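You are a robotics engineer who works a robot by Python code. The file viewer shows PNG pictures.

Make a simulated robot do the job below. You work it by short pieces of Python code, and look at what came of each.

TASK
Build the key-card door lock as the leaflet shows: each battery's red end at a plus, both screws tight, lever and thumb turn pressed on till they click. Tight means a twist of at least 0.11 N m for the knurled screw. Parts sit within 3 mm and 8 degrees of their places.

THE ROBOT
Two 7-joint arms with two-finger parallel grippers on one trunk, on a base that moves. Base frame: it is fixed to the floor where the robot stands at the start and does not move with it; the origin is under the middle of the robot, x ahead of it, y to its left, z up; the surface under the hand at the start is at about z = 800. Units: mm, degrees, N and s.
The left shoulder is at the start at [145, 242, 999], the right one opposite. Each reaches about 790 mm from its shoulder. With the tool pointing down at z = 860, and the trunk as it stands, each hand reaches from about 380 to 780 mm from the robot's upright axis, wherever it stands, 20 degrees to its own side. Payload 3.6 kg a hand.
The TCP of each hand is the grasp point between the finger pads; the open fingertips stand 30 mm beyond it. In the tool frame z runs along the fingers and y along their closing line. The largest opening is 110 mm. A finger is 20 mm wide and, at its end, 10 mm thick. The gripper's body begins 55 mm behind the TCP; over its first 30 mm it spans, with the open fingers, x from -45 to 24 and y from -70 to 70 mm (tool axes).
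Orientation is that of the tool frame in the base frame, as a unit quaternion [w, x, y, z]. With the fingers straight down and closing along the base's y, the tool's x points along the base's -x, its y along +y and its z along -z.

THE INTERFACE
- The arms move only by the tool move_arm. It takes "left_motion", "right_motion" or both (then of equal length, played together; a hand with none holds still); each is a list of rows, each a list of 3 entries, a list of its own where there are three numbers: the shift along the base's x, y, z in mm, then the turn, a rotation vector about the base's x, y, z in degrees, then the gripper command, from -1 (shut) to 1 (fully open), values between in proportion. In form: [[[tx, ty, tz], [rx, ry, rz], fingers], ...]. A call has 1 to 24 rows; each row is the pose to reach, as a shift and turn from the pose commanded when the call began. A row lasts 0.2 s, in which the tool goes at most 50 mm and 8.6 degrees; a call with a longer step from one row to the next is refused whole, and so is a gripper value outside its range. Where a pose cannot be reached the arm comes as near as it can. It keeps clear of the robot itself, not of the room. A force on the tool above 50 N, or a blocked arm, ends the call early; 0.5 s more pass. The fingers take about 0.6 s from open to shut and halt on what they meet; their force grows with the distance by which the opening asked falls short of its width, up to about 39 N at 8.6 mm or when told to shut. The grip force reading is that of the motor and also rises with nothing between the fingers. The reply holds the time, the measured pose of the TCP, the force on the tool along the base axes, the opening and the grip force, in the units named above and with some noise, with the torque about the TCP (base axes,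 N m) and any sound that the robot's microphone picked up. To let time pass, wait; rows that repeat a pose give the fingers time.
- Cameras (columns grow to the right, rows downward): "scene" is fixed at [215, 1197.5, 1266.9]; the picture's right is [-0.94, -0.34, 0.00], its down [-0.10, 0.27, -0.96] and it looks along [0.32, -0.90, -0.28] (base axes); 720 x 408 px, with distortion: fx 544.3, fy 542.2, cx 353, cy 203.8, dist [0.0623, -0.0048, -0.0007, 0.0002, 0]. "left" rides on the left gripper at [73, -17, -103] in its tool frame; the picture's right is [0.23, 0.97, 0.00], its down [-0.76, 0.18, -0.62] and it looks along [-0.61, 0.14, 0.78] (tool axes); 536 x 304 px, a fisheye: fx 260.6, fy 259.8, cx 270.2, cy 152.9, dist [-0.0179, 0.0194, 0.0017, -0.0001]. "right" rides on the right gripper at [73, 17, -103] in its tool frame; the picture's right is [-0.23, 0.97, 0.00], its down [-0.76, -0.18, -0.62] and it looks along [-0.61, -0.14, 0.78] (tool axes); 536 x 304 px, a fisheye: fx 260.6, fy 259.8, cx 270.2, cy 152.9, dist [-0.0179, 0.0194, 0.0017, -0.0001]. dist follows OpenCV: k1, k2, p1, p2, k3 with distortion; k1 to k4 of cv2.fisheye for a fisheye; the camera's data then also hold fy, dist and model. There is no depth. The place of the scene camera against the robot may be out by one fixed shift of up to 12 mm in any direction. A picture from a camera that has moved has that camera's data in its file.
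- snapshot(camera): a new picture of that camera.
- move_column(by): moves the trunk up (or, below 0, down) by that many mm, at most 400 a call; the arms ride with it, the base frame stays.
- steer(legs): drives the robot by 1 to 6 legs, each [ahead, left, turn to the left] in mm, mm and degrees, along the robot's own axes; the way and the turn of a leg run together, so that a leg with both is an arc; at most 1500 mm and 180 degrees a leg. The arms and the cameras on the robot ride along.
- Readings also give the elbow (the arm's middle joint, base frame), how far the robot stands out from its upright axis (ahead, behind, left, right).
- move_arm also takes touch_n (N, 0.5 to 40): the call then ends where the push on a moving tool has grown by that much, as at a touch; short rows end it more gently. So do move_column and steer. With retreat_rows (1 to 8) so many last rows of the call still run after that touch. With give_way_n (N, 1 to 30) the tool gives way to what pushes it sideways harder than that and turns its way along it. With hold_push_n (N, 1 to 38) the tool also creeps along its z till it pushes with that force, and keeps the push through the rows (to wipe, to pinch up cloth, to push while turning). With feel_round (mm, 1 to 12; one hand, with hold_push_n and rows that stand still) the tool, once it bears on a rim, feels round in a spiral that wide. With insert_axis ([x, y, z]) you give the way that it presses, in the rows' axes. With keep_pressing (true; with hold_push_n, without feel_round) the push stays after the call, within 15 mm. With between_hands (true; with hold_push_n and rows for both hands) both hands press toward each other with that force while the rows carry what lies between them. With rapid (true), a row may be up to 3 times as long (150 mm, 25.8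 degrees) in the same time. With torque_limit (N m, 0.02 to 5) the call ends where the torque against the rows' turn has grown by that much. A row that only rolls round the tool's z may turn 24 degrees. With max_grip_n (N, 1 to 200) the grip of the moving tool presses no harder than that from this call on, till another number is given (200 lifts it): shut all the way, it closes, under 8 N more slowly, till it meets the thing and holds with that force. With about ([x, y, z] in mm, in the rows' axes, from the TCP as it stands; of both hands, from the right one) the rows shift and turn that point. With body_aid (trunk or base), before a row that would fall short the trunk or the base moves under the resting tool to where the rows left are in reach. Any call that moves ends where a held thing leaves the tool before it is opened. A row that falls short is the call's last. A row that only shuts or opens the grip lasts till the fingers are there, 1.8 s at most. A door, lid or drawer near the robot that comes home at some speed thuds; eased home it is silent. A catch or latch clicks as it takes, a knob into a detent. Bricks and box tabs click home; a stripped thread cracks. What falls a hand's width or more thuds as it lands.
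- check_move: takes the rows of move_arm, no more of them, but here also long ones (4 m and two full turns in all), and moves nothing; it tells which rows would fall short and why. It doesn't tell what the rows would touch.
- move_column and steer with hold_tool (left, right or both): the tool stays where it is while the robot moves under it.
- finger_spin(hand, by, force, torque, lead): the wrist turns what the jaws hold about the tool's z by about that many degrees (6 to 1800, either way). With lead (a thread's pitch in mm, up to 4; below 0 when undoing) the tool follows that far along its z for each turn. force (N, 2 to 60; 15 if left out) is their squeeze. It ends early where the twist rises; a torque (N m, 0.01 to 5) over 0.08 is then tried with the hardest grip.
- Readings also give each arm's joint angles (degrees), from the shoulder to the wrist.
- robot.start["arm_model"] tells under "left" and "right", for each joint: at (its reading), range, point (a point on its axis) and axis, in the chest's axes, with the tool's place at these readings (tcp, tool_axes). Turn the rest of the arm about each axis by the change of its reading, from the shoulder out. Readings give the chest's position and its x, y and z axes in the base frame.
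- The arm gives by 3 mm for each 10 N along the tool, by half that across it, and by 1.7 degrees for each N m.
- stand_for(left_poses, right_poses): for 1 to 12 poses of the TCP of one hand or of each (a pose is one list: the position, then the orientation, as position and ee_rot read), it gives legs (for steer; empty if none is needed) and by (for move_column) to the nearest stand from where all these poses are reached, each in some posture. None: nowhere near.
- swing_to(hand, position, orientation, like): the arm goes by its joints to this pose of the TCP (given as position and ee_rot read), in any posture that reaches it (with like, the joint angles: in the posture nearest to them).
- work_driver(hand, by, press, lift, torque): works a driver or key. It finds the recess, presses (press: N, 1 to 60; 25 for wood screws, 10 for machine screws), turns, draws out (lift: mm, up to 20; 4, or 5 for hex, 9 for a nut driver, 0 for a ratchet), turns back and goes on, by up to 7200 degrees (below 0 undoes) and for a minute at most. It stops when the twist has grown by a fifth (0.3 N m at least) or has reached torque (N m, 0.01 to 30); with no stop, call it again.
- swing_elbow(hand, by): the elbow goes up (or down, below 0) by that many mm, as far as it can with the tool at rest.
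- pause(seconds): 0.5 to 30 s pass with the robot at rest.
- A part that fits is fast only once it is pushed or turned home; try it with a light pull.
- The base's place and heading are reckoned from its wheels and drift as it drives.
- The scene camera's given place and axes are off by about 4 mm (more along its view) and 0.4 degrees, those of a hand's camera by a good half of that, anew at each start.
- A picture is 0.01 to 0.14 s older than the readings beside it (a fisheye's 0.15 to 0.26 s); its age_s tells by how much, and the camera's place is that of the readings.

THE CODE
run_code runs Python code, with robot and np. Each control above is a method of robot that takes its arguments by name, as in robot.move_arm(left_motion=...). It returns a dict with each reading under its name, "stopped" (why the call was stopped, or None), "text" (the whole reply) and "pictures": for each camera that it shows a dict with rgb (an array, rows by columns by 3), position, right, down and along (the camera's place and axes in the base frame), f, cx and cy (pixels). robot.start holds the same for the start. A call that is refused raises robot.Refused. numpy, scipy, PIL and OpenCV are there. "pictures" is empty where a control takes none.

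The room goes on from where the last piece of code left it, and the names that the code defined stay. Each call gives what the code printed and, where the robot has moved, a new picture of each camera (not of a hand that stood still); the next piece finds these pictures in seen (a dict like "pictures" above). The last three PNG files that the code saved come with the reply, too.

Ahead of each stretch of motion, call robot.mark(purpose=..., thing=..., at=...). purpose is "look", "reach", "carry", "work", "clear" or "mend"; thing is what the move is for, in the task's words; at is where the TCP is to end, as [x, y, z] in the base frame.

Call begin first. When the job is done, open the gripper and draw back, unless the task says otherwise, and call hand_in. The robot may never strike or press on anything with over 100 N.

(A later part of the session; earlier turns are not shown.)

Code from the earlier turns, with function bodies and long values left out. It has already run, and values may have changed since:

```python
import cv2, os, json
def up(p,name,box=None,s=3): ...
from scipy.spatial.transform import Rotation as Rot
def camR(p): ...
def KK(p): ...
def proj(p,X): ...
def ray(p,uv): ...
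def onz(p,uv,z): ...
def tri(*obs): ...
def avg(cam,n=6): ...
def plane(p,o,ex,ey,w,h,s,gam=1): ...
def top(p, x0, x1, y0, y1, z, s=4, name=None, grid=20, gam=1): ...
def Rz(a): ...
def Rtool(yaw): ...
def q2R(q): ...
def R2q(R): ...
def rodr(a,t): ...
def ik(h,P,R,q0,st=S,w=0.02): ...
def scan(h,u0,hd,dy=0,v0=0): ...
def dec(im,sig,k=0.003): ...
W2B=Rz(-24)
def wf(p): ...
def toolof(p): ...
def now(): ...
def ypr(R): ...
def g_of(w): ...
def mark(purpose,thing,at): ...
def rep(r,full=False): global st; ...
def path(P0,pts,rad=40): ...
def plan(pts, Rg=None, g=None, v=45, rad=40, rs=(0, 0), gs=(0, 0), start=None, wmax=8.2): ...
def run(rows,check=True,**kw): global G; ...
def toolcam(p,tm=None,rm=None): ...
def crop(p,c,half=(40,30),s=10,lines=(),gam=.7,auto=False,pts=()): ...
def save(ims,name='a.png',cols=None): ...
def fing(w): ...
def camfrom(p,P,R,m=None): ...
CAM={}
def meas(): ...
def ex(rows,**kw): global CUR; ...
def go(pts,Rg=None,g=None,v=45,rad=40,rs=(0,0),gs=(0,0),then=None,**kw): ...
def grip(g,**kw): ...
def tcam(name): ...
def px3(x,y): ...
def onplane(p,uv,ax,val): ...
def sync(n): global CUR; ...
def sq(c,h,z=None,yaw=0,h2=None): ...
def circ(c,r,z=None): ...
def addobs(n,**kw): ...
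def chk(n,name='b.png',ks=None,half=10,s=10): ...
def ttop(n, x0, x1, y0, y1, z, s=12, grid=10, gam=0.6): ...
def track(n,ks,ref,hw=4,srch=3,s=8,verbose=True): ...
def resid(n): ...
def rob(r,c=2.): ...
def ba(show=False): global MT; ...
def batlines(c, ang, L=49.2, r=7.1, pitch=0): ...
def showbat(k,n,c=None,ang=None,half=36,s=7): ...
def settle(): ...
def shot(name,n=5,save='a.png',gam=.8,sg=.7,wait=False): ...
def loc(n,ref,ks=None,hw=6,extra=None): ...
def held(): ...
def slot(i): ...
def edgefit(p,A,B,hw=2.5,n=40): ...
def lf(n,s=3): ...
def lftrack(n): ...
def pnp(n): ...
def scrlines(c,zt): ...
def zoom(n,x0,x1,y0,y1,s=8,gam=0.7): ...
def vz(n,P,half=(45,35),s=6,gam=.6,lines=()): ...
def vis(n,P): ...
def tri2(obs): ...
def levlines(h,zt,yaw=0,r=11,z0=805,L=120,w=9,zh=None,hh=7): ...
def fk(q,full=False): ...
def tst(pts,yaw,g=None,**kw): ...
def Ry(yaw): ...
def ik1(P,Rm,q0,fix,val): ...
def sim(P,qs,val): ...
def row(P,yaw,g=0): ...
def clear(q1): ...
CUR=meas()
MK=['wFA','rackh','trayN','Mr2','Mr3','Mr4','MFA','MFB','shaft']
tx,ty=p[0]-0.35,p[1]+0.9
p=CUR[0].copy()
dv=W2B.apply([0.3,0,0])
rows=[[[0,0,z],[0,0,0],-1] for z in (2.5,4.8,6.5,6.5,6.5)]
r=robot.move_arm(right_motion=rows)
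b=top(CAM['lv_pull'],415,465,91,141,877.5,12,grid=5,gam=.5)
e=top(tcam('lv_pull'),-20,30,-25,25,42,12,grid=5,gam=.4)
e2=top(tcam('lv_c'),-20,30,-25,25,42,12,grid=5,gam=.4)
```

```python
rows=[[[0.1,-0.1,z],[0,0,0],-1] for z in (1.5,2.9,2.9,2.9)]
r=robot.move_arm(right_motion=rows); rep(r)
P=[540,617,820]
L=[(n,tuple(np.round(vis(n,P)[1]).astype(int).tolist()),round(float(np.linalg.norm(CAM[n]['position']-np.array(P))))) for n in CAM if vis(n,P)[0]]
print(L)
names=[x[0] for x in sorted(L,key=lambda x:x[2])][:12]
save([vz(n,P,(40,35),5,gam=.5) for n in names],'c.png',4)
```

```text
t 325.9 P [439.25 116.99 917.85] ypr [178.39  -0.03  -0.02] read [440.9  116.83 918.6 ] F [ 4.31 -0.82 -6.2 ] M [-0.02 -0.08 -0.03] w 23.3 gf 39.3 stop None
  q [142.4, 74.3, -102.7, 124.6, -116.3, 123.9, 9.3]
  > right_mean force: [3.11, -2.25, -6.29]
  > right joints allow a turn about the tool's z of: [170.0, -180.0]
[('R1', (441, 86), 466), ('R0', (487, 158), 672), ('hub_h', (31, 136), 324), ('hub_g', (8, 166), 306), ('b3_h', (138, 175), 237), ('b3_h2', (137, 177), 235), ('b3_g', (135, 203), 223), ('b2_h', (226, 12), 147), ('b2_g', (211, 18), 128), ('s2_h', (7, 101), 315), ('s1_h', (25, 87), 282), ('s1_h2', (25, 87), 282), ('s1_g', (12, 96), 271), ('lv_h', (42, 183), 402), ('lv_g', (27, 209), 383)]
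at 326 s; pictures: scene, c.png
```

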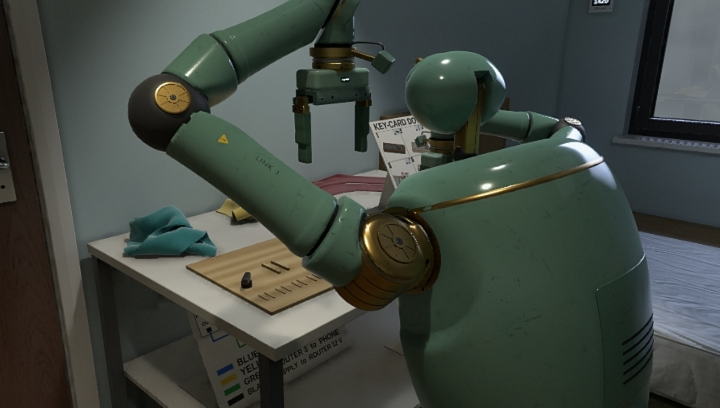

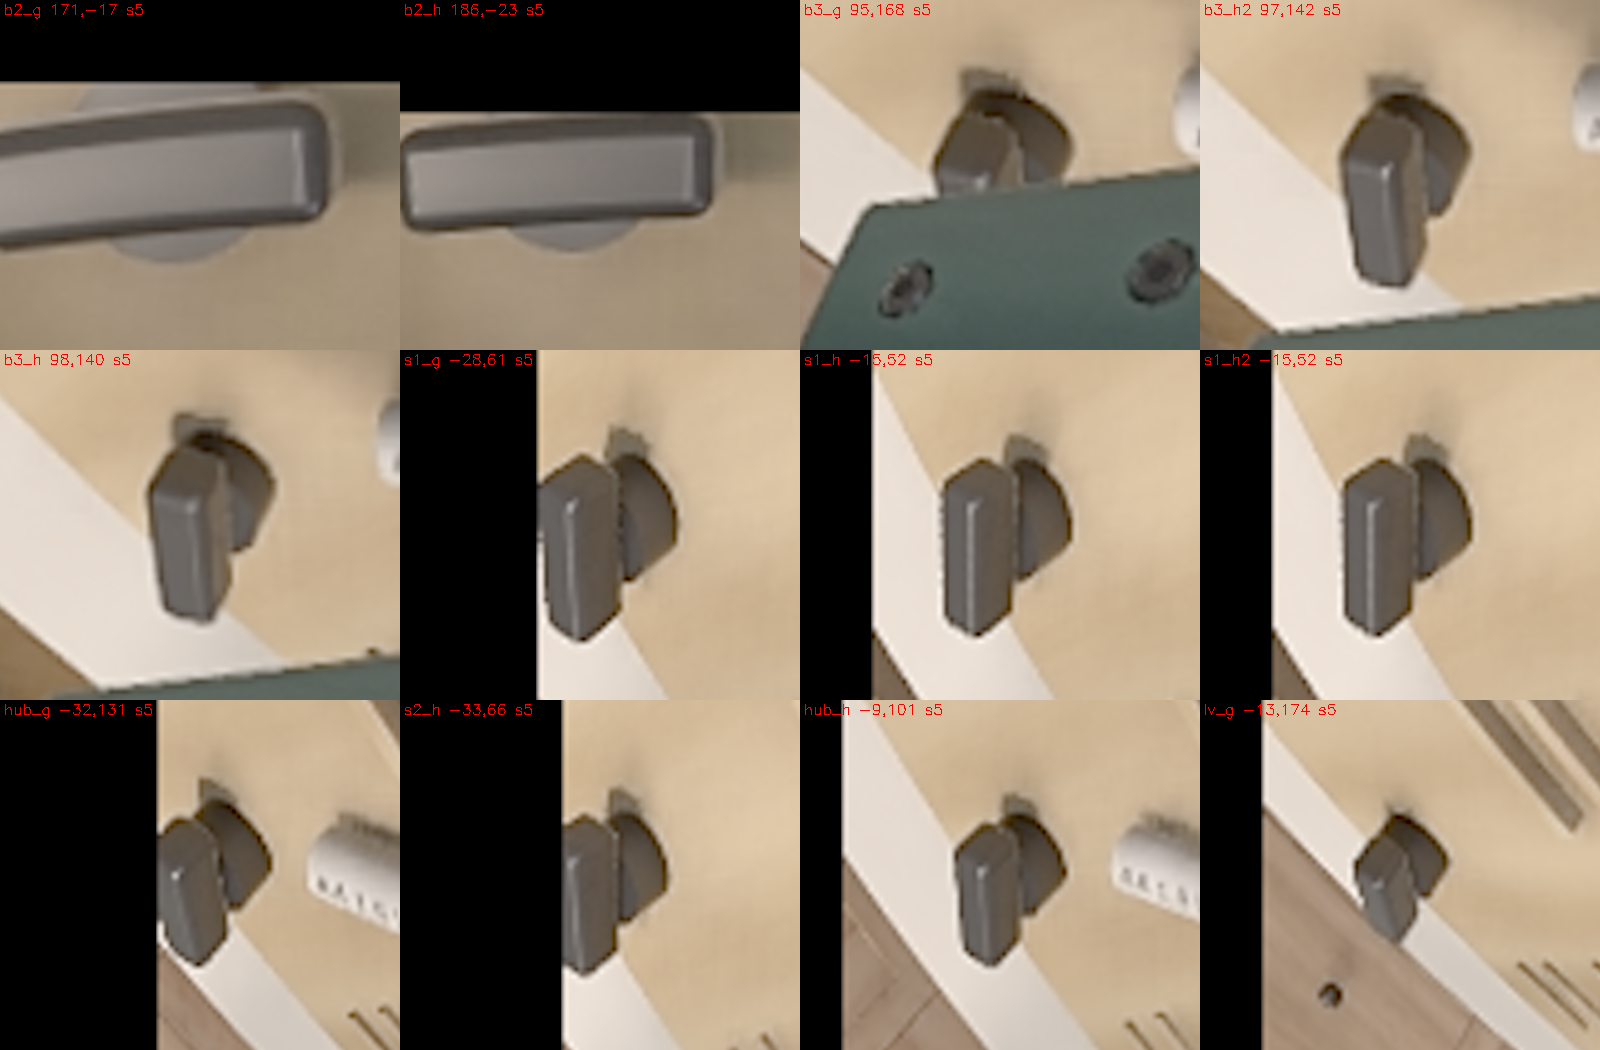

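```python
c=CAM['b2_h']
for uv in [(186+(403-400)/5,-23+180/5),(186+(713-400)/5,-23+166/5)]:
    print(np.round(np.array(onz(c,uv,828.)).ravel(),1))
def ttl(h,yaw,zt=831,zm=818,L=17,w=5,r=10,z0=805.3):
    h=np.array(h,float);a=np.radians(yaw);e=np.array([np.cos(a),np.sin(a)]);n=np.array([-e[1],e[0]])
    th=np.linspace(0,2*np.pi,33)
    out=[[[h[0]+r*np.cos(t),h[1]+r*np.sin(t),z] for t in th] for z in (z0,zm)]
    cs=[h+e*L*sx+n*w*sy for sx,sy in [(1,1),(-1,1),(-1,-1),(1,-1),(1,1)]]
    out+=[[[*q,z] for q in cs] for z in (zm,zt)]+[[[*q,zm],[*q,zt]] for q in cs[:4]]
    return out
a=top(c,510,570,587,647,828,10,grid=10,gam=.6)
b=top(CAM['b2_g'],510,570,587,647,828,10,grid=10,gam=.6)
b2=top(CAM['R1'],510,570,587,647,828,10,grid=10,gam=.6)
save([a,b,b2],'c.png')
```

```text
[528.1 632.9 828. ]
[549.8 608.8 828. ]
at 326 s; pictures: c.png
```

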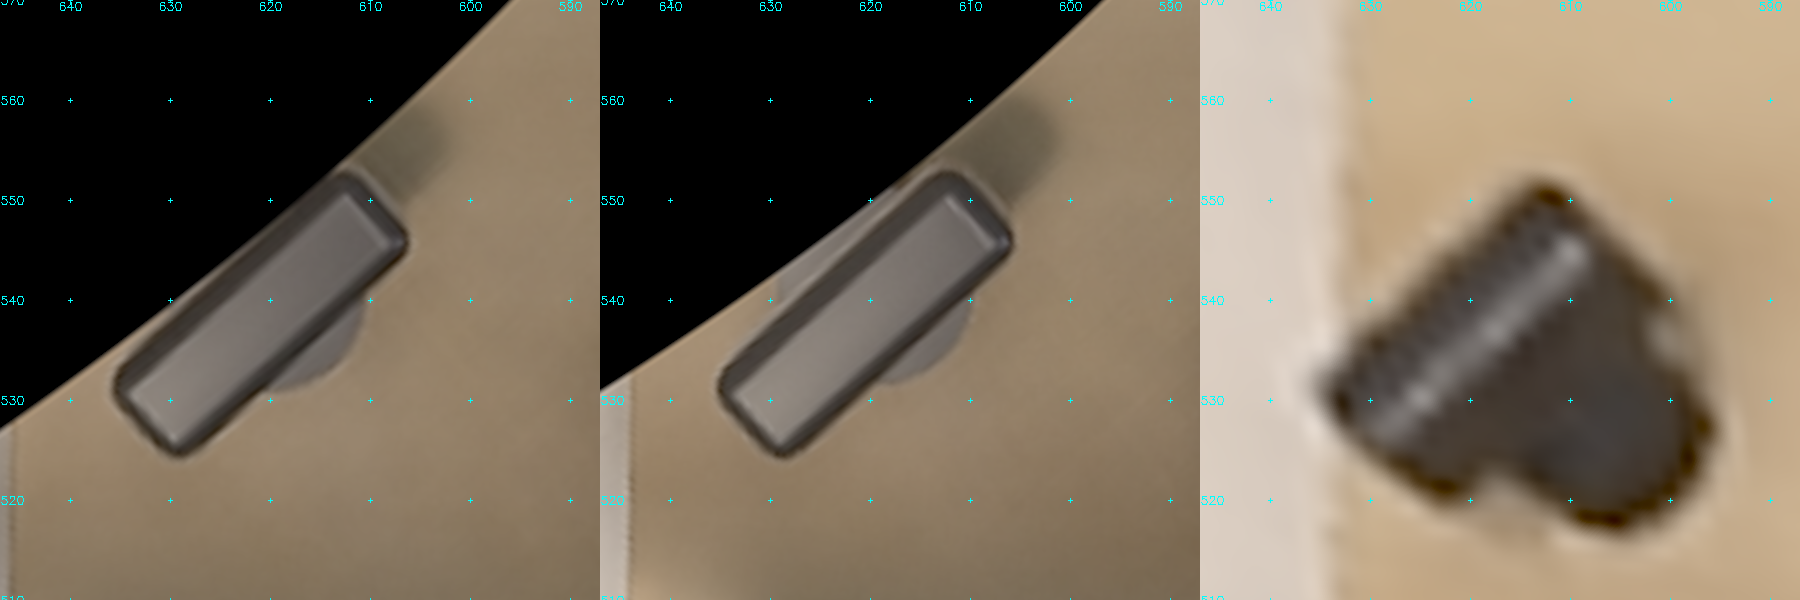

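```python
TL=ttl([538.4,620.8],-47.5,zt=828.5,zm=816.5,L=16,w=5,r=10)
ims=[vz(n,[538.4,621,818],(30,28),7,gam=.5,lines=TL) for n in ['b2_g','b3_h2','s1_h2','hub_h','R1','lv_h']]
save(ims,'c.png',3)
def rawz(n,x0,y0,w,h,s=8,gam=.8):
    img=np.asarray(CAM[n]['rgbf'] if 'rgbf' in CAM[n] else CAM[n]['rgb'],np.float32)[y0:y0+h,x0:x0+w]
    return (255*(np.clip(cv2.resize(img,None,fx=s,fy=s,interpolation=cv2.INTER_CUBIC),0,255)/255)**gam).astype(np.uint8)
def leaf(n,u0=120,u1=-120,z0=800,z1=930,s=5):
    U=np.linspace(u0,u1,int(abs(u1-u0)*s));Z=np.linspace(z1,z0,int((z1-z0)*1.127*s))
    UU,ZZ=np.meshgrid(U,Z);X=np.stack([529+.52*(ZZ-800),UU,ZZ],-1).reshape(-1,3)
    uv=np.array(proj(CAM[n],X)).reshape(UU.shape+(2,)).astype(np.float32)
    img=np.asarray(CAM[n]['rgbf'] if 'rgbf' in CAM[n] else CAM[n]['rgb'],np.float32)
    return np.clip(cv2.remap(img,uv[...,0],uv[...,1],cv2.INTER_CUBIC),0,255).astype(np.uint8)
print([n for n in CAM if vis(n,[560,60,860])[0]])
save([leaf('s1_t'),leaf('b4_c')],'d.png',1)
```

```text
['R1', 'hole_h', 'R0', 'sp_in', 'sp_in2', 'sp_free', 'pcb_c', 'pcb_p', 'pcb_p2', 'pcb_in', 'b2_h', 'b2_g', 'b2_in', 'cv_c', 'cv_p', 'cv_in', 'cv_in2', 's1_c', 's1_p', 's1_t']
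at 326 s; pictures: c.png, d.png
```

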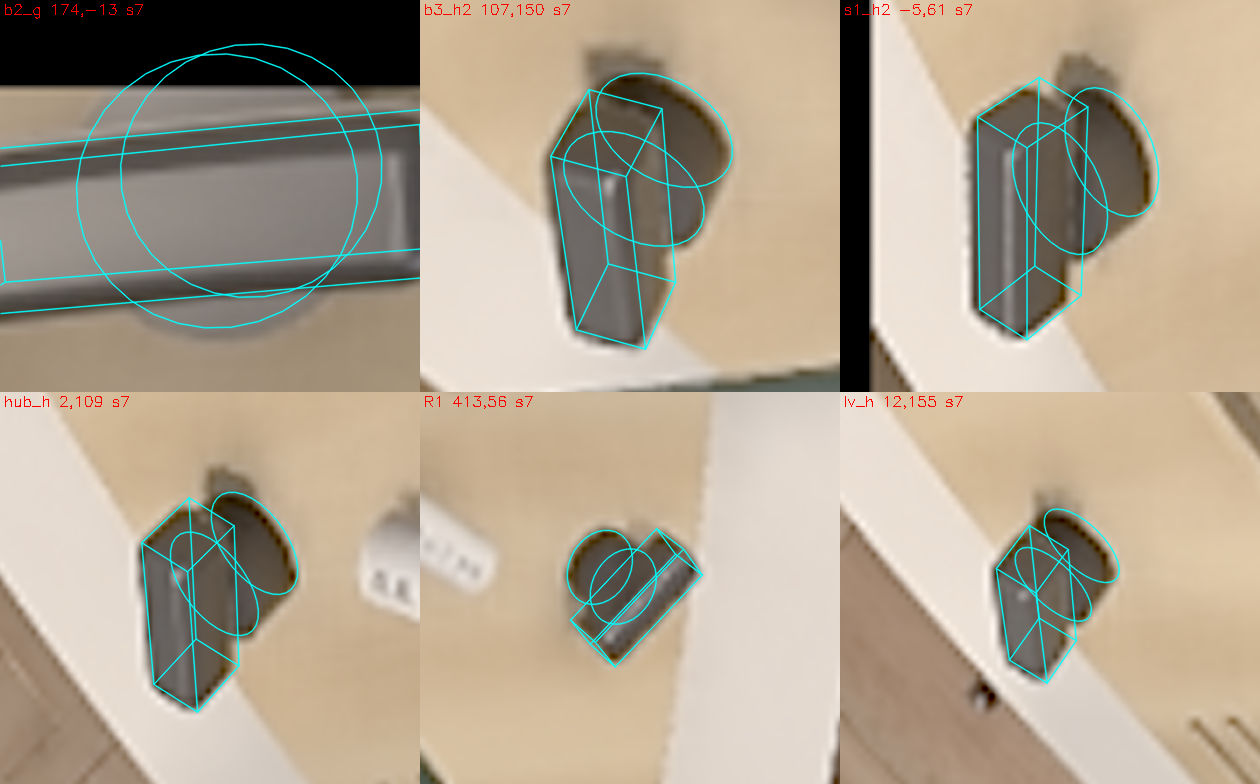

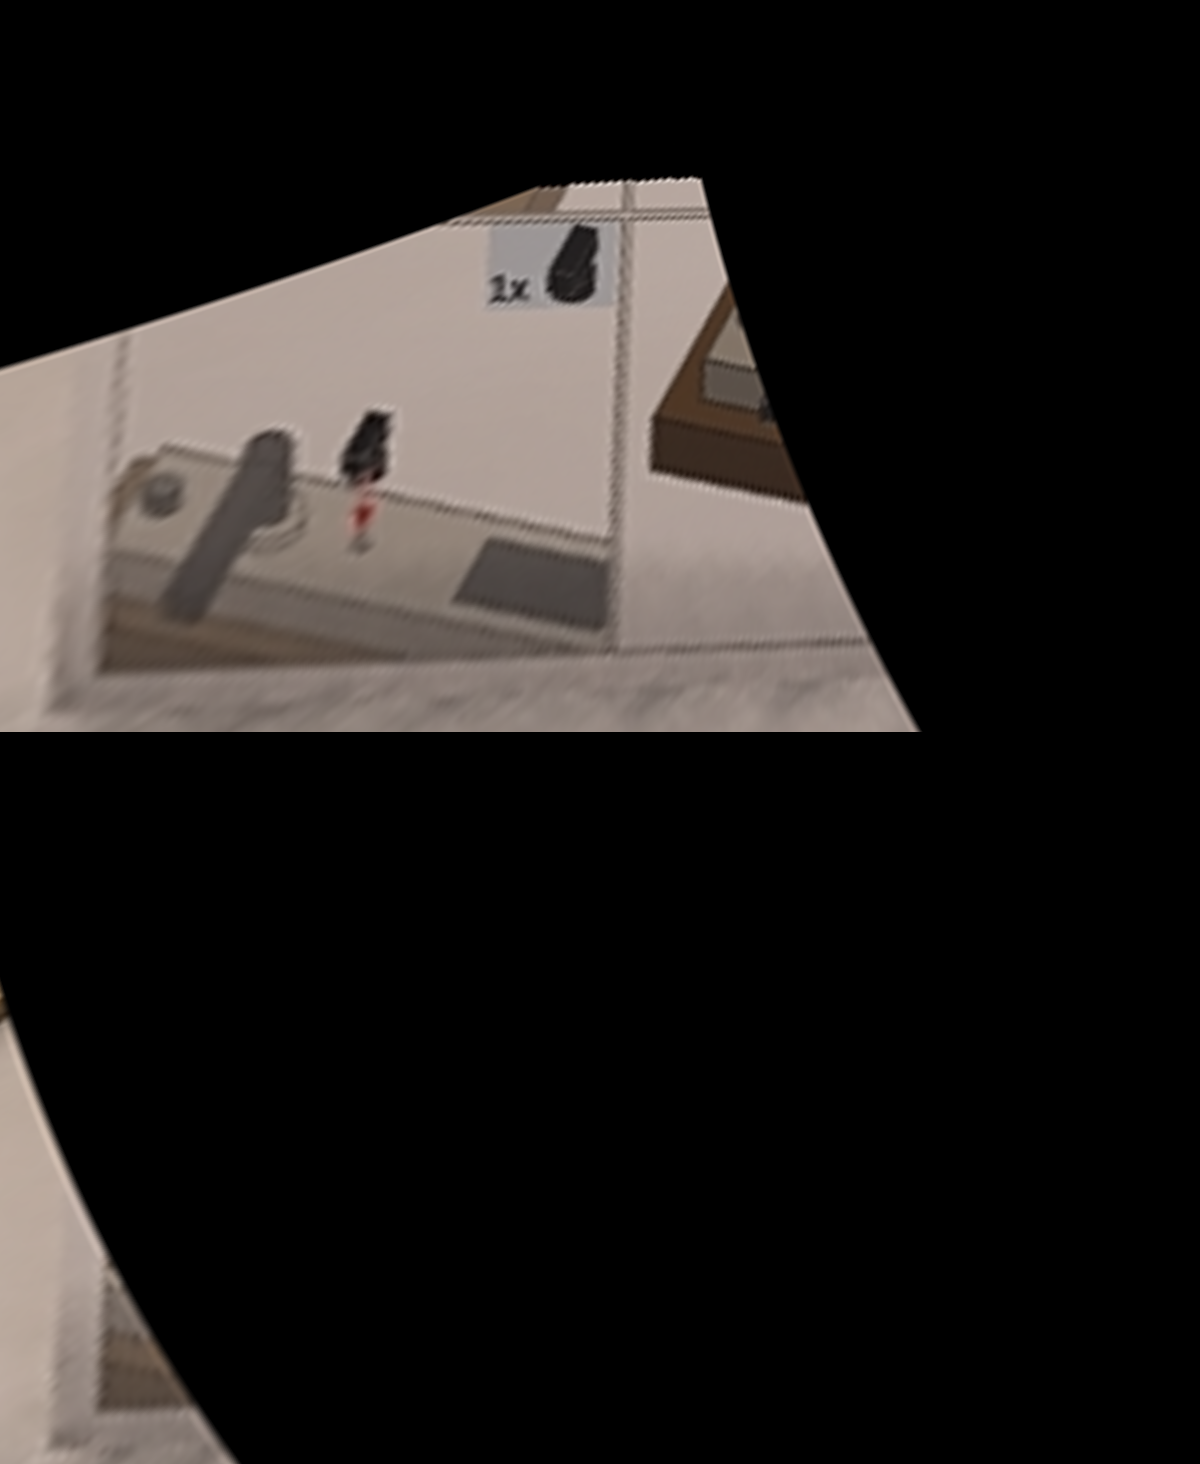

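```python
CUR[0]=np.array([439.5,116.8,921.2]); G=-1
mark('clear','lever',[439.5,116.8,975])
grip(g_of(36))
mark('reach','thumb turn',[538.2,620.9,851.3])
go([[439.5,116.8,990],[500,420,950],[538.2,620.9,905],[538.2,620.9,884]],-227.5,g_of(24),v=42,rad=[28,100,18],rs=(1,2),gs=(2,2))
go([[538.2,620.9,874]],-227.5,g_of(24),v=5)
shot('tt_h',wait=True,save='a.png')
```

```text
t 327.6 P [438.8  116.88 917.71] ypr [178.38   0.01  -0.  ] read [440.4  116.72 918.5 ] F [-0.57  0.29  1.  ] M [0.01 0.02 0.02] w 36.3 gf 0.1 stop None
  q [142.2, 74.3, -102.7, 124.5, -116.3, 123.9, 9.3]
  > right_mean force: [0.55, -0.09, -0.42]
  > right joints allow a turn about the tool's z of: [170.0, -180.0]
  CUR [439.5 116.8 921.2] [178.31  -0.07  -0.03] meas-CUR [ 0.1   0.   -3.09]
Traceback (most recent call last):
  File "code130", line 5, in <module>
    go([[439.5,116.8,990],[500,420,950],[538.2,620.9,905],[538.2,620.9,884]],-227.5,g_of(24),v=42,rad=[28,100,18],rs=(1,2),gs=(2,2))
    ~~^^^^^^^^^^^^^^^^^^^^^^^^^^^^^^^^^^^^^^^^^^^^^^^^^^^^^^^^^^^^^^^^^^^^^^^^^^^^^^^^^^^^^^^^^^^^^^^^^^^^^^^^^^^^^^^^^^^^^^^^^^^^^^
  File "code16", line 16, in go
    ex(rows,**kw)
    ~~^^^^^^^^^^^
  File "code16", line 8, in ex
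    run(rows,**kw)
    ~~~^^^^^^^^^^^
  File "code11", line 57, in run
    if 'every row is in reach' not in c: raise RuntimeError(c)
                                         ^^^^^^^^^^^^^^^^^^^^^
RuntimeError: right hand would fall short: row 16 (row 16: joint 2 at its end (1 is at the shoulder); short by 10.0 mm and 0.0 degrees; the last pose is in reach with the trunk moved by -50.0 mm; with body_aid the robot looks for a place from which the rows are in reach)
at 328 s; pictures: scene, right
```

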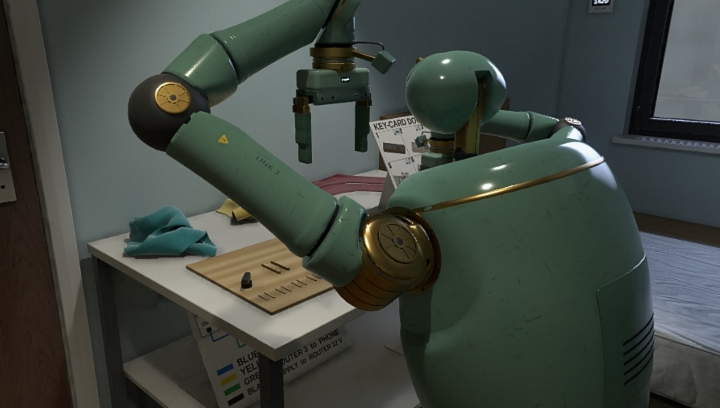

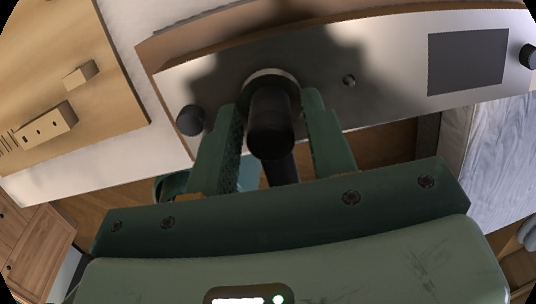

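```python
for z in (884,851.3):
    q=np.array([110,-20,-90,60,-120,110,30.])
    for v in (90,100,110,120,130,140,150):
        q,e=ik1(np.array([538.2,620.9,z]),Ry(-227.5),q,0,v); print(z,np.round(q).astype(int),round(e,1),np.round(fk(q,True)[2][3]))
CUR[0]=np.array([439.6,116.8,918.6])
for pts in ([[439.5,116.8,990],[500,420,950],[538.2,620.9,905],[538.2,620.9,851.3]],[[439.5,116.8,990],[540,300,950],[538.2,620.9,880],[538.2,620.9,851.3]]):
    rows=plan(pts,-227.5,g_of(24),v=42,rad=[28,100,18],rs=(1,2),gs=(2,2),start=tuple(CUR))
    print(len(rows),robot.check_move(right_motion=rows+[rows[-1]]*2)['text'])
```

```text
884 [  90  -50    0   45 -287  178   -2] 1.7 [338. 447. 953.]
884 [ 100  -33  -43   44 -252  205   -5] 0.0 [392. 394. 970.]
884 [ 110  -27  -66   44 -238  226  -15] 0.0 [ 408.  372. 1004.]
884 [ 120  -25  -86   44 -224  242  -24] 0.0 [ 409.  364. 1041.]
884 [ 130  -26 -106   44 -207  255  -34] 0.0 [ 398.  368. 1077.]
884 [ 140  -30 -127   44 -185  266  -46] 0.0 [ 375.  384. 1107.]
884 [ 150  -41 -157   44 -149  271  -62] 0.0 [ 336.  419. 1120.]
851.3 [  90  -37  -32   46 -230  160   31] 0.0 [374. 408. 934.]
851.3 [ 100  -28  -57   46 -179  140   59] 0.0 [402. 378. 963.]
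851.3 [ 110  -25  -77   46 -143  123   74] 0.0 [413. 363. 999.]
851.3 [ 120  -24  -95   46 -113  109   82] 0.0 [ 411.  361. 1037.]
851.3 [ 130  -26 -114   46  -84   96   84] 0.0 [ 398.  370. 1073.]
851.3 [ 140  -32 -136   46  -52   87   79] 0.0 [ 372.  392. 1101.]
851.3 [ 150  -50 -178   46    3   87   57] 0.0 [ 314.  447. 1100.]
17 right hand would fall short: row 16 (row 16: joint 2 at its end (1 is at the shoulder); short by 12.0 mm and 0.0 degrees; another posture of the arm reaches the last pose; with body_aid the robot looks for a place from which the rows are in reach)
17 every row is in reach
at 328 s; pictures: scene
```

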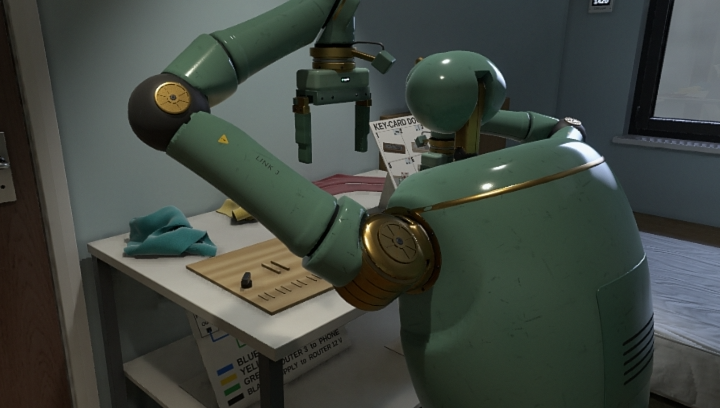

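```python
def Rlean(yaw,t):
    R=Rot.from_matrix(Ry(yaw))*Rot.from_rotvec([0,-np.radians(t),0])
    return R
print(np.round(Rlean(-227.5,10).as_matrix(),3))
for t in (8,10,12):
    R=Rlean(-227.5,t)
    for z in (840,818):
        Pc=np.array([538.2,620.9,z])-R.apply([0,0,33])
        q,e=ik1(Pc,R.as_matrix(),np.array([120,-24,-95,46,-113,109,82.]),0,120); print(t,z,np.round(Pc,1),np.round(q,1),round(e,1))
    def rowR(P,R,g=0):
        d=W2B.apply(np.array(P,float)-CUR[0]); dr=W2B.apply((R*CUR[1].inv()).as_rotvec(degrees=True))
        return [list(map(float,d)),list(map(float,dr)),float(g)]
    rows=plan([[439.5,116.8,990],[520,380,945],Pc+[0,0,50],Pc+[0,0,33]],R,g_of(24),v=42,rad=[28,100,15],rs=(1,2),gs=(2,2),start=tuple(CUR))
    print(len(rows),robot.check_move(right_motion=rows+[rowR(Pc,R),rowR(Pc+[-5,5,0],R),rowR(Pc+[-10,10,0],R),rowR(Pc+[-20,20,0],R)])['text'][:150])
```

```text
[[ 0.67 -0.74 -0.12]
 [-0.73 -0.68  0.13]
 [-0.17  0.   -0.98]]
8 840 [541.3 617.5 872.7] [ 120.   -20.8  -90.9   45.6 -108.8  109.2   79.2] 0.0
8 818 [541.3 617.5 850.7] [ 120.   -20.5  -96.5   46.9 -102.   103.3   81.7] 0.0
16 every row is in reach
10 840 [542.1 616.7 872.5] [ 120.   -20.   -91.4   45.7 -105.9  107.8   79. ] 0.0
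10 818 [542.1 616.7 850.5] [120.  -19.8 -97.1  47.  -99.2 102.   81.3] 0.0
16 every row is in reach
12 840 [542.8 615.8 872.3] [ 120.   -19.2  -92.    45.8 -103.   106.5   78.8] 0.0
12 818 [542.8 615.8 850.3] [120.  -19.  -97.7  47.  -96.4 100.7  80.9] 0.0
16 every row is in reach
at 328 s; pictures: scene
```

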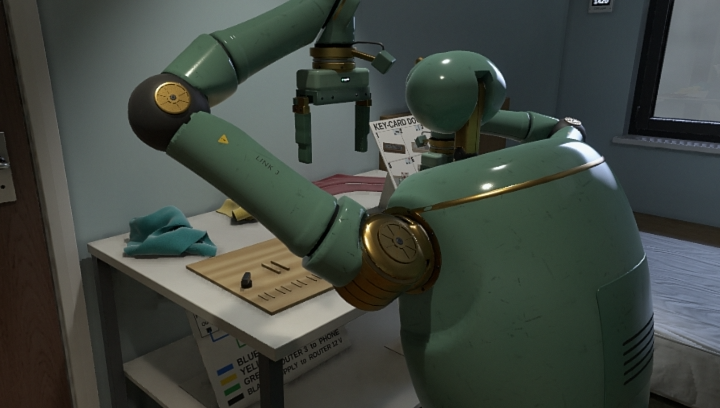

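```python
R8=Rlean(-227.5,8)
mark('reach','thumb turn',[540.8,618.0,852.2])
go([[439.6,116.8,990],[520,380,945],[540.8,618,903],[540.8,618,884]],R8,g_of(24),v=42,rad=[28,100,16],rs=(1,2),gs=(2,2))
go([[540.8,618,874]],R8,g_of(24),v=5)
shot('tt_h',wait=True,save='a.png')
```

```text
t 331.3 P [540.39 620.78 888.91] ypr [132.33   5.59   5.75] read [541.73 619.83 887.6 ] F [ 0.01 -0.76  0.6 ] M [ 0.02 -0.02 -0.01] w 24.4 gf 0.0 stop None
  q [120.8, -21.8, -89.3, 43.4, -110.6, 112.0, 76.9]
  > right joints allow a turn about the tool's z of: [100.0, -250.0]
  CUR [540.8 618.  884. ] [132.22   5.4    5.92] meas-CUR [0.26 2.3  4.25]
t 332.3 P [541.56 618.78 877.89] ypr [132.37   5.49   5.8 ] read [541.67 619.47 876.7 ] F [-0.35  0.28 -0.4 ] M [-0.02 -0.01 -0.01] w 24.4 gf 0.0 stop None
  q [119.6, -21.4, -89.6, 44.3, -110.9, 110.9, 77.8]
  > right joints allow a turn about the tool's z of: [100.0, -250.0]
  CUR [540.8 618.  874. ] [132.22   5.4    5.92] meas-CUR [0.81 1.13 3.29]
t 332.8 P [541.51 618.87 877.89] ypr [132.38   5.48   5.8 ] read [541.63 619.56 876.6 ] F [-0.32 -0.25 -0.9 ] M [ 0.01  0.01 -0.01] w 24.4 gf 0.0 stop None
  q [119.6, -21.4, -89.6, 44.3, -110.9, 110.8, 77.8]
  > right_mean force: [0.05, 0.2, -0.02]
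at 333 s; pictures: scene, right, a.png
```

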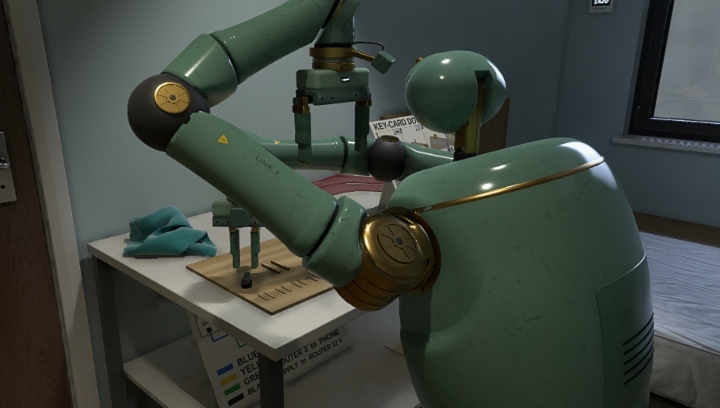

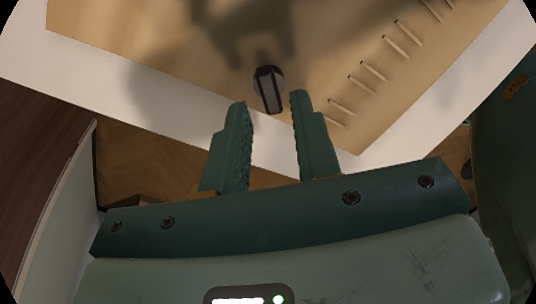

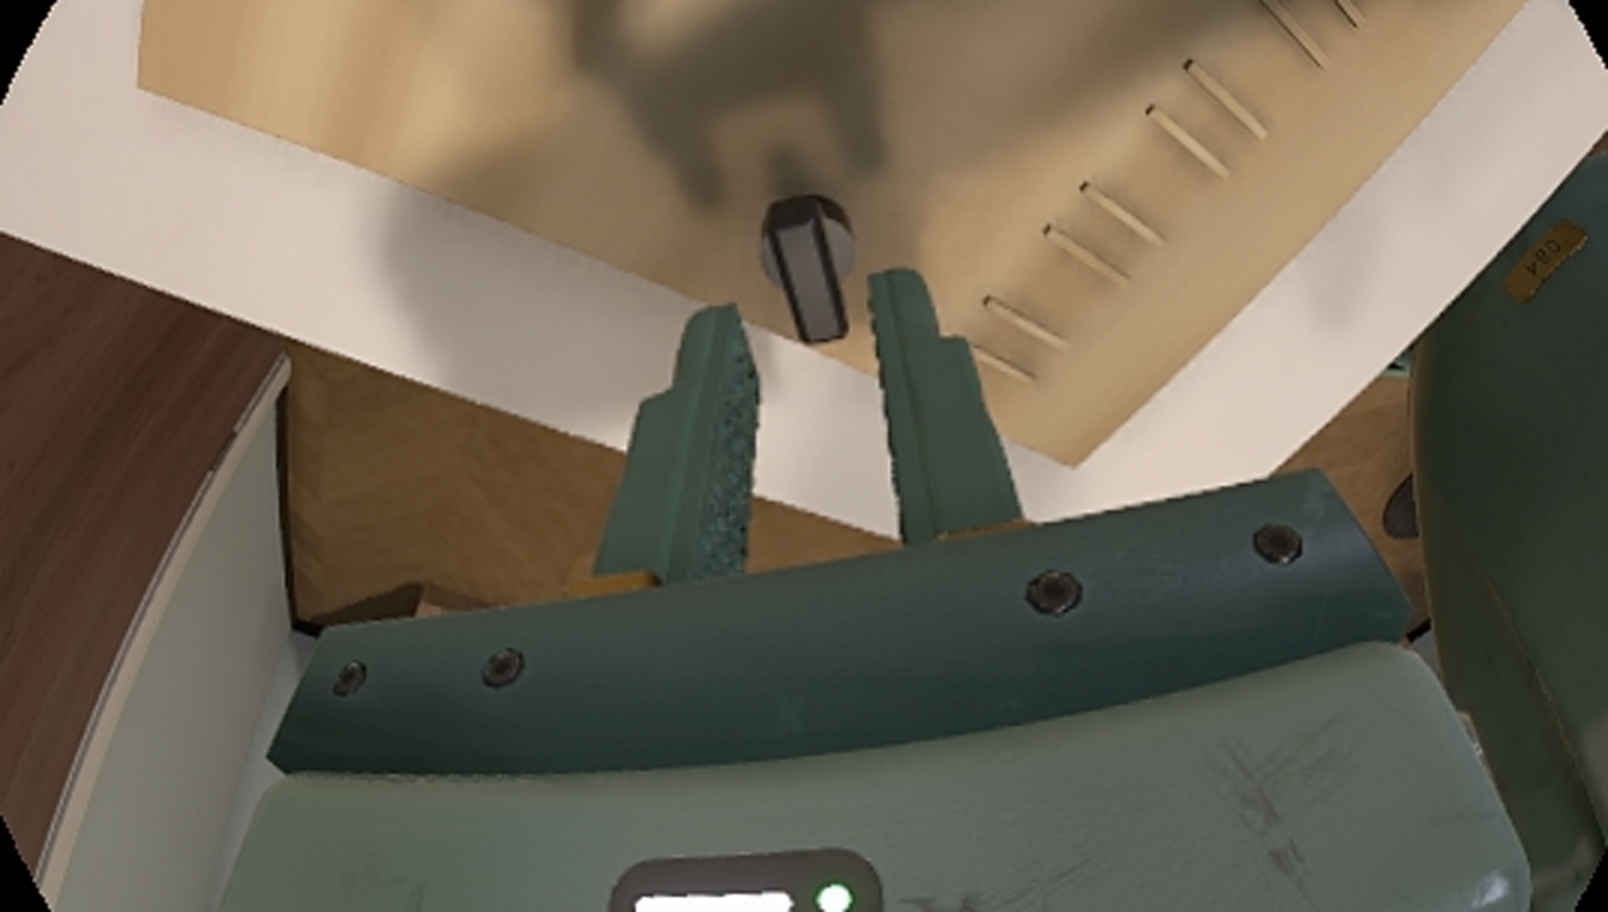

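```python
c=CAM['tt_h']
TL=ttl([538.2,620.9],-47.5,zt=829,zm=817,L=16,w=5,r=10)
a=top(c,513,563,596,646,829,12,grid=5,gam=.6)
b=top(c,513,563,596,646,817,12,grid=5,gam=.6)
save([a,b,vz('tt_h',[538.2,620.9,820],(25,33),9,lines=TL)],'c.png')
print(meas()[0], c['P'])
print(tri2([('tt_h',px3(1075,467)),('lv_p',px3(22,509)),('s1_h2',px3(222,529)),('lv_c',px3(49,452))]))
print(tri2([('lv_p',px3(22,509)),('s1_h2',px3(222,529)),('lv_c',px3(49,452))]))
```

```text
[541.57 619.22 877.24] [541.38 618.91 876.43]
(array([421.39, 652.78, 805.33]), [0.24, 0.69, 0.75, 1.49])
(array([421.25, 653.59, 804.85]), [0.8, 0.73, 1.43])
at 333 s; pictures: c.png
```

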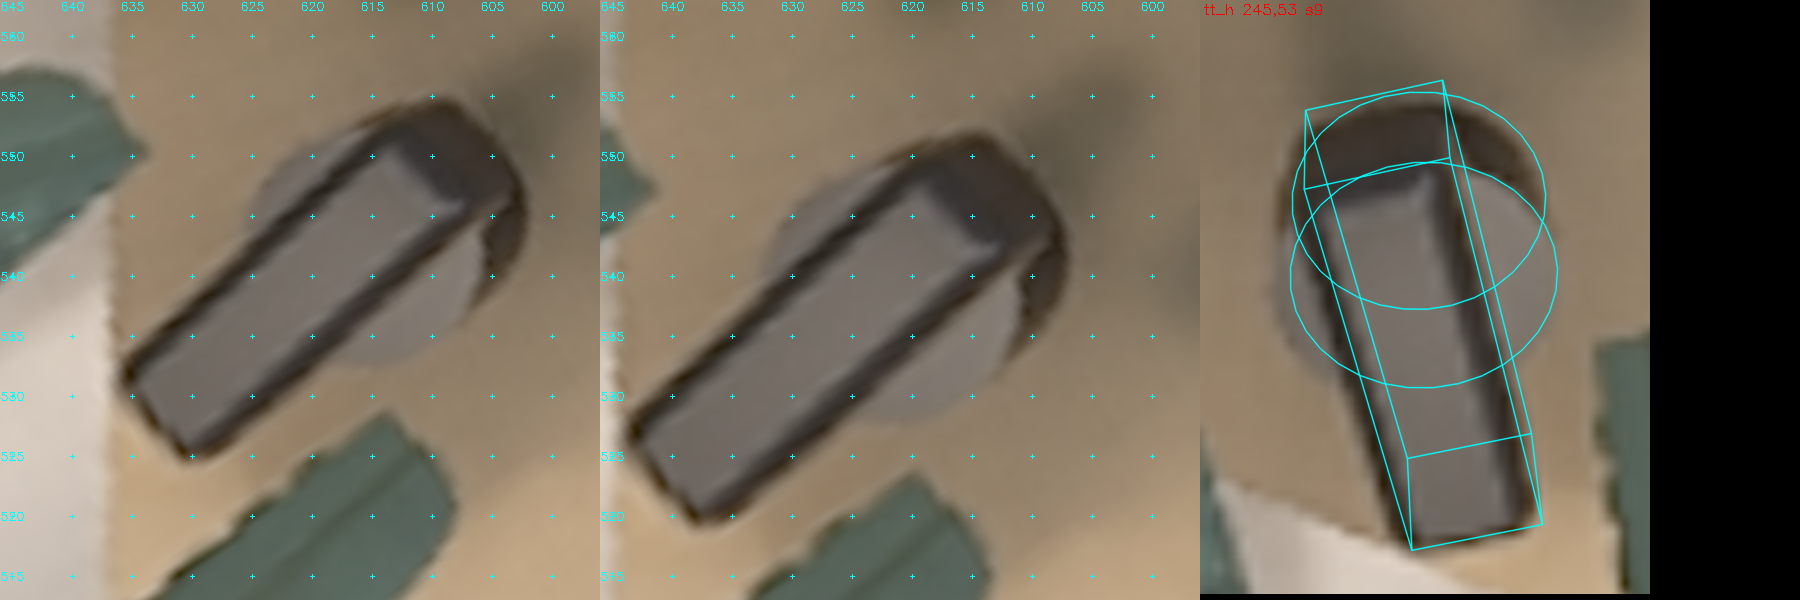

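```python
sync('tt_h'); print(CUR[0])
R8=Rlean(-227,8)
mark('reach','thumb turn',[540.7,618.8,852.4])
go([[540.7,618.8,868],[540.7,618.8,852.4]],R8,g_of(24),v=7,rad=4,then=-1)
shot('tt_g',wait=True,save='b.png')
c=CAM['tt_g']
a=top(c,513,563,596,646,829,12,grid=5,gam=.5)
b=top(c,513,563,596,646,805.3,12,grid=5,gam=.5)
save([a,b,vz('tt_g',[538.2,620.9,820],(25,33),9,gam=.5)],'c.png'); print(c['P'])
```

```text
[541.38 618.91 876.43]
t 334.8 P [540.19 618.26 853.66] ypr [132.28   5.44   5.73] read [540.75 618.08 853.4 ] F [-0.36  0.06  0.2 ] M [-0.    0.01 -0.02] w 11.1 gf 38.8 stop None
  q [116.7, -20.4, -90.2, 46.8, -111.7, 108.1, 80.2]
  > right joints allow a turn about the tool's z of: [100.0, -250.0]
  CUR [540.7 618.8 852.4] [132.72   5.45   5.87] meas-CUR [-0.23 -0.63  1.13]
t 335.3 P [540.19 618.26 853.76] ypr [132.28   5.44   5.73] read [540.75 618.08 853.5 ] F [-0.4   0.15 -0.8 ] M [ 0.04 -0.   -0.02] w 11.1 gf 39.0 stop None
  q [116.8, -20.4, -90.2, 46.8, -111.7, 108.1, 80.2]
  > right_mean force: [0.06, -0.16, 0.1]
[540.53 618.33 853.32]
at 335 s; pictures: scene, right, b.png, c.png
```

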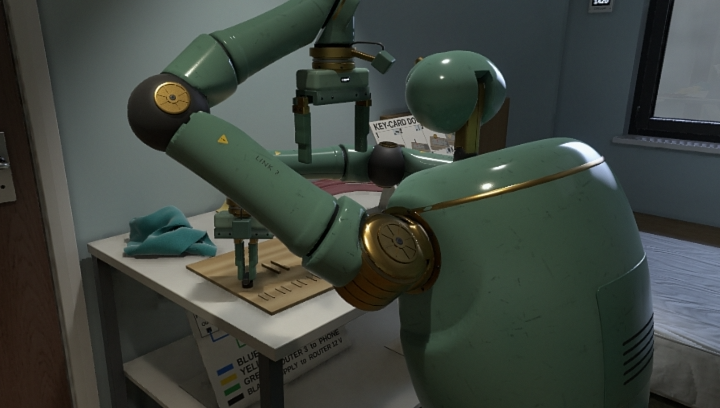

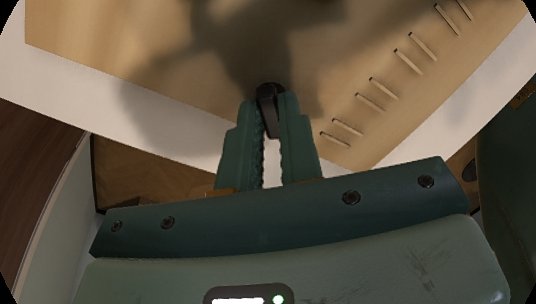

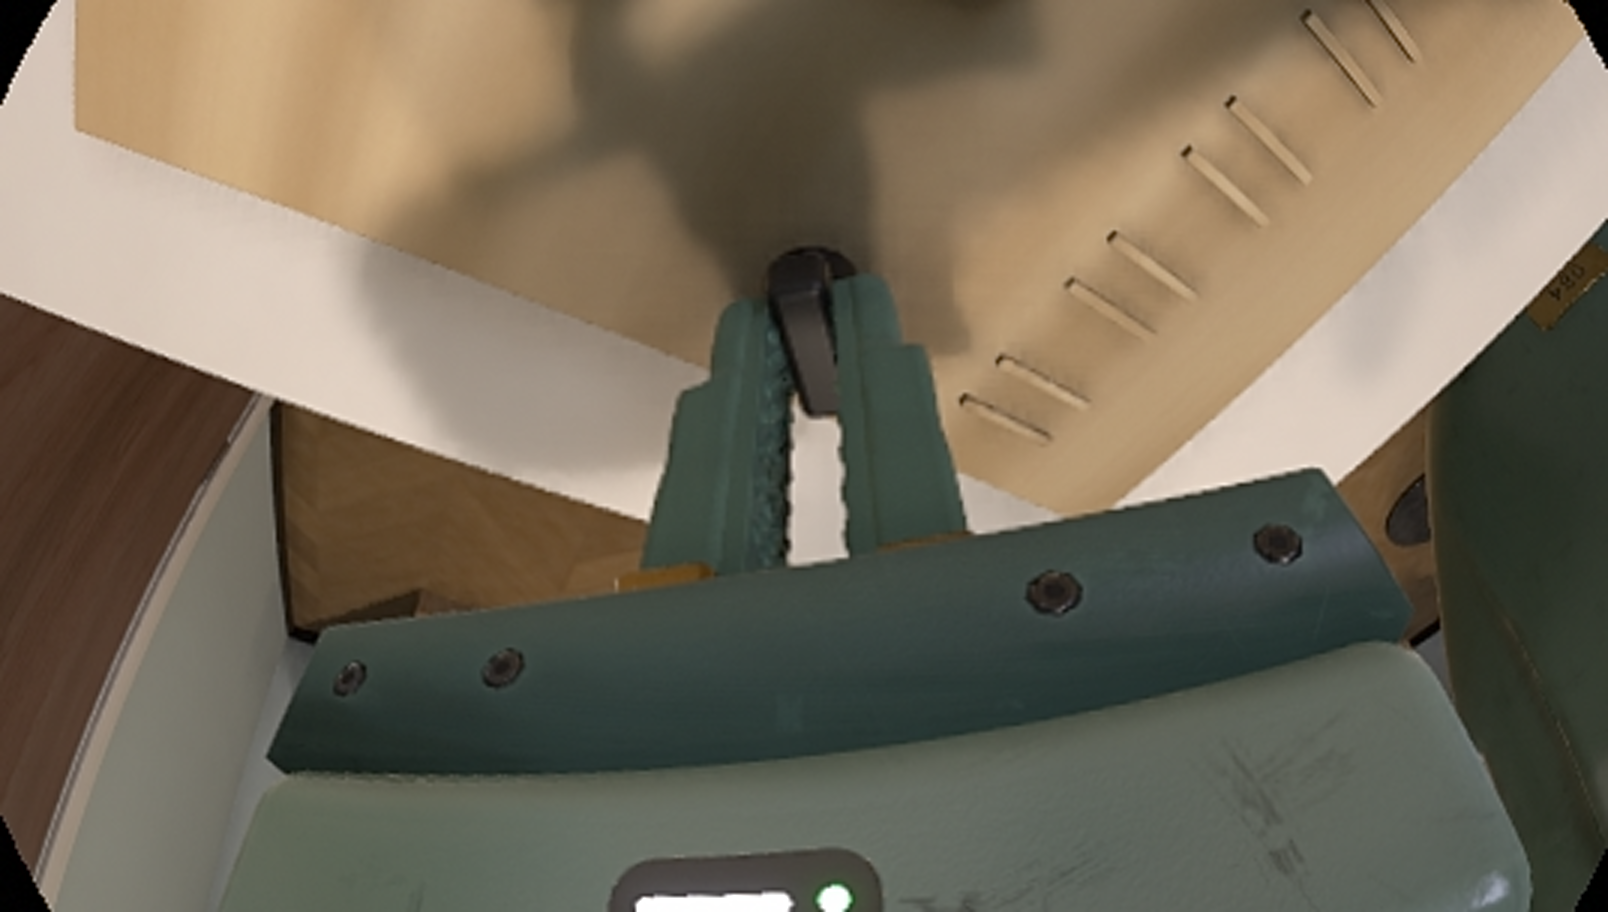

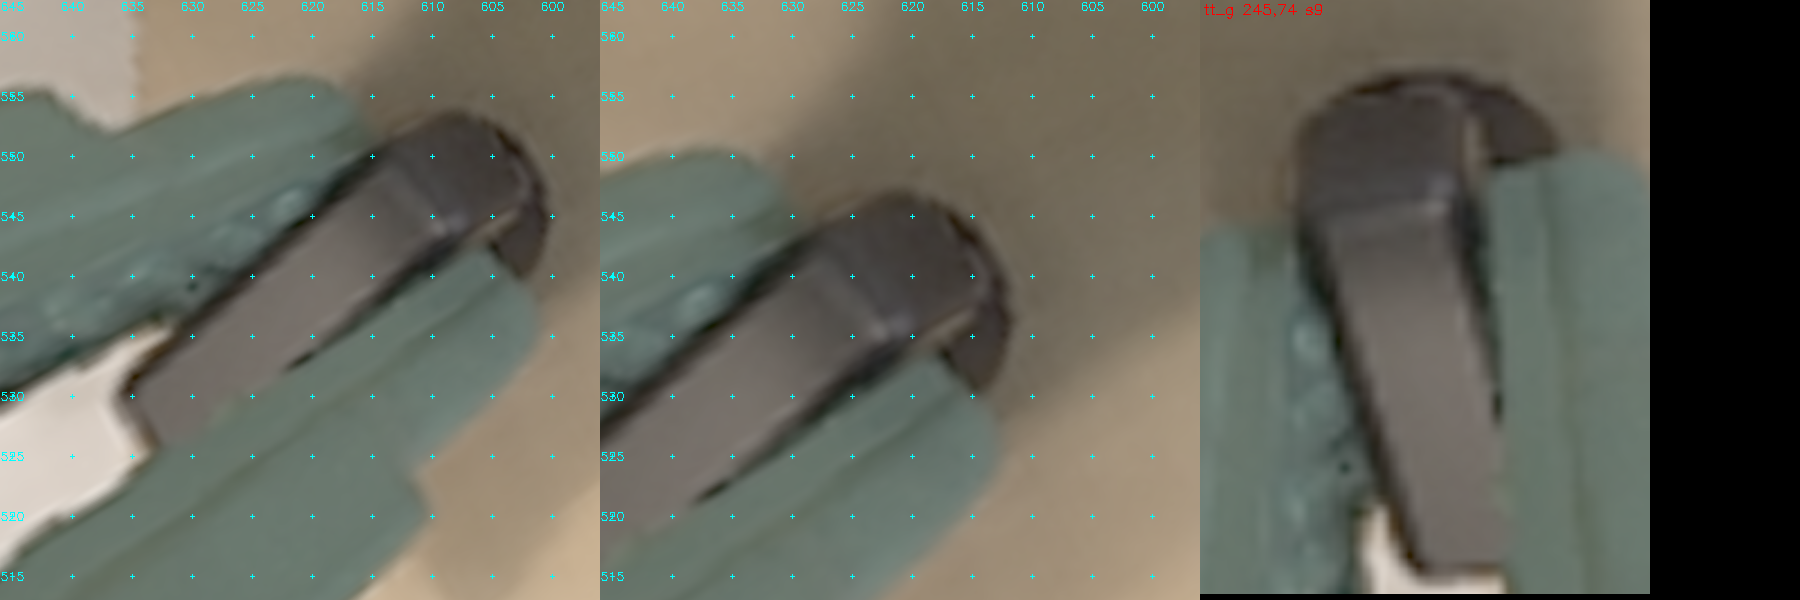

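```python
sync('tt_g'); p=CUR[0].copy(); Rg_=CUR[1]
bt=Rg_.inv().apply(np.array([537.0,621.8,805.3])-p); print(bt)
yv=Rg_.apply([0,1,0]); ang=np.degrees(np.arctan2(yv[1],yv[0])); print(ang)
RT=Rot.from_rotvec([0,0,np.radians(-90-ang+0.15)])*Rg_; print(ypr(RT),RT.apply([0,1,0]))
off=RT.apply(bt); T=np.array([440.15,64.56,902.3])-off; print(T)
mark('carry','thumb turn',[T[0],T[1],T[2]-34])
go([[p[0],p[1],900],[475,260,1005],[T[0],T[1],1005],[T[0],T[1],T[2]+10]],RT,-1,v=40,rad=[22,80,24],rs=(1,2))
go([T],RT,-1,v=5)
shot('tt_c',wait=True,save='a.png')
```

```text
[ 1.7   0.12 48.25]
-137.43705485459404
[-179.85    7.9    -0.17] [ 0. -1.  0.]
[445.09  64.82 950.32]
t 339.3 P [443.33  65.7  960.83] ypr [-179.57    8.27   -0.2 ] read [444.21  63.9  959.9 ] F [ 0.45 -1.   -0.6 ] M [ 0.   -0.01 -0.01] w 11.1 gf 38.8 stop None
  q [154.8, 72.7, -113.5, 110.7, -121.6, 141.5, -16.4]
  > right joints allow a turn about the tool's z of: [200.0, -160.0]
  CUR [445.09  64.82 960.32] [-179.85    7.9    -0.17] meas-CUR [-1.32 -0.02  0.04]
t 340.3 P [444.63  63.98 951.06] ypr [-179.51    8.2    -0.12] read [446.54  64.83 949.8 ] F [ 0.2  -0.46  0.2 ] M [-0.01 -0.01 -0.01] w 11.1 gf 38.8 stop None
  q [153.1, 73.3, -113.3, 111.2, -121.3, 139.6, -15.3]
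  > right joints allow a turn about the tool's z of: [200.0, -160.0]
  CUR [445.09  64.82 950.32] [-179.85    7.9    -0.17] meas-CUR [ 0.49 -0.42  0.1 ]
t 340.8 P [444.57  64.01 951.39] ypr [-179.5     8.16   -0.13] read [446.5   64.92 950.  ] F [ 0.27  1.11 -0.3 ] M [0.02 0.03 0.  ] w 11.1 gf 39.1 stop None
  q [153.1, 73.3, -113.3, 111.2, -121.3, 139.6, -15.3]
  > right_mean force: [-0.06, 0.14, 0.12]
at 341 s; pictures: scene, right, a.png
```

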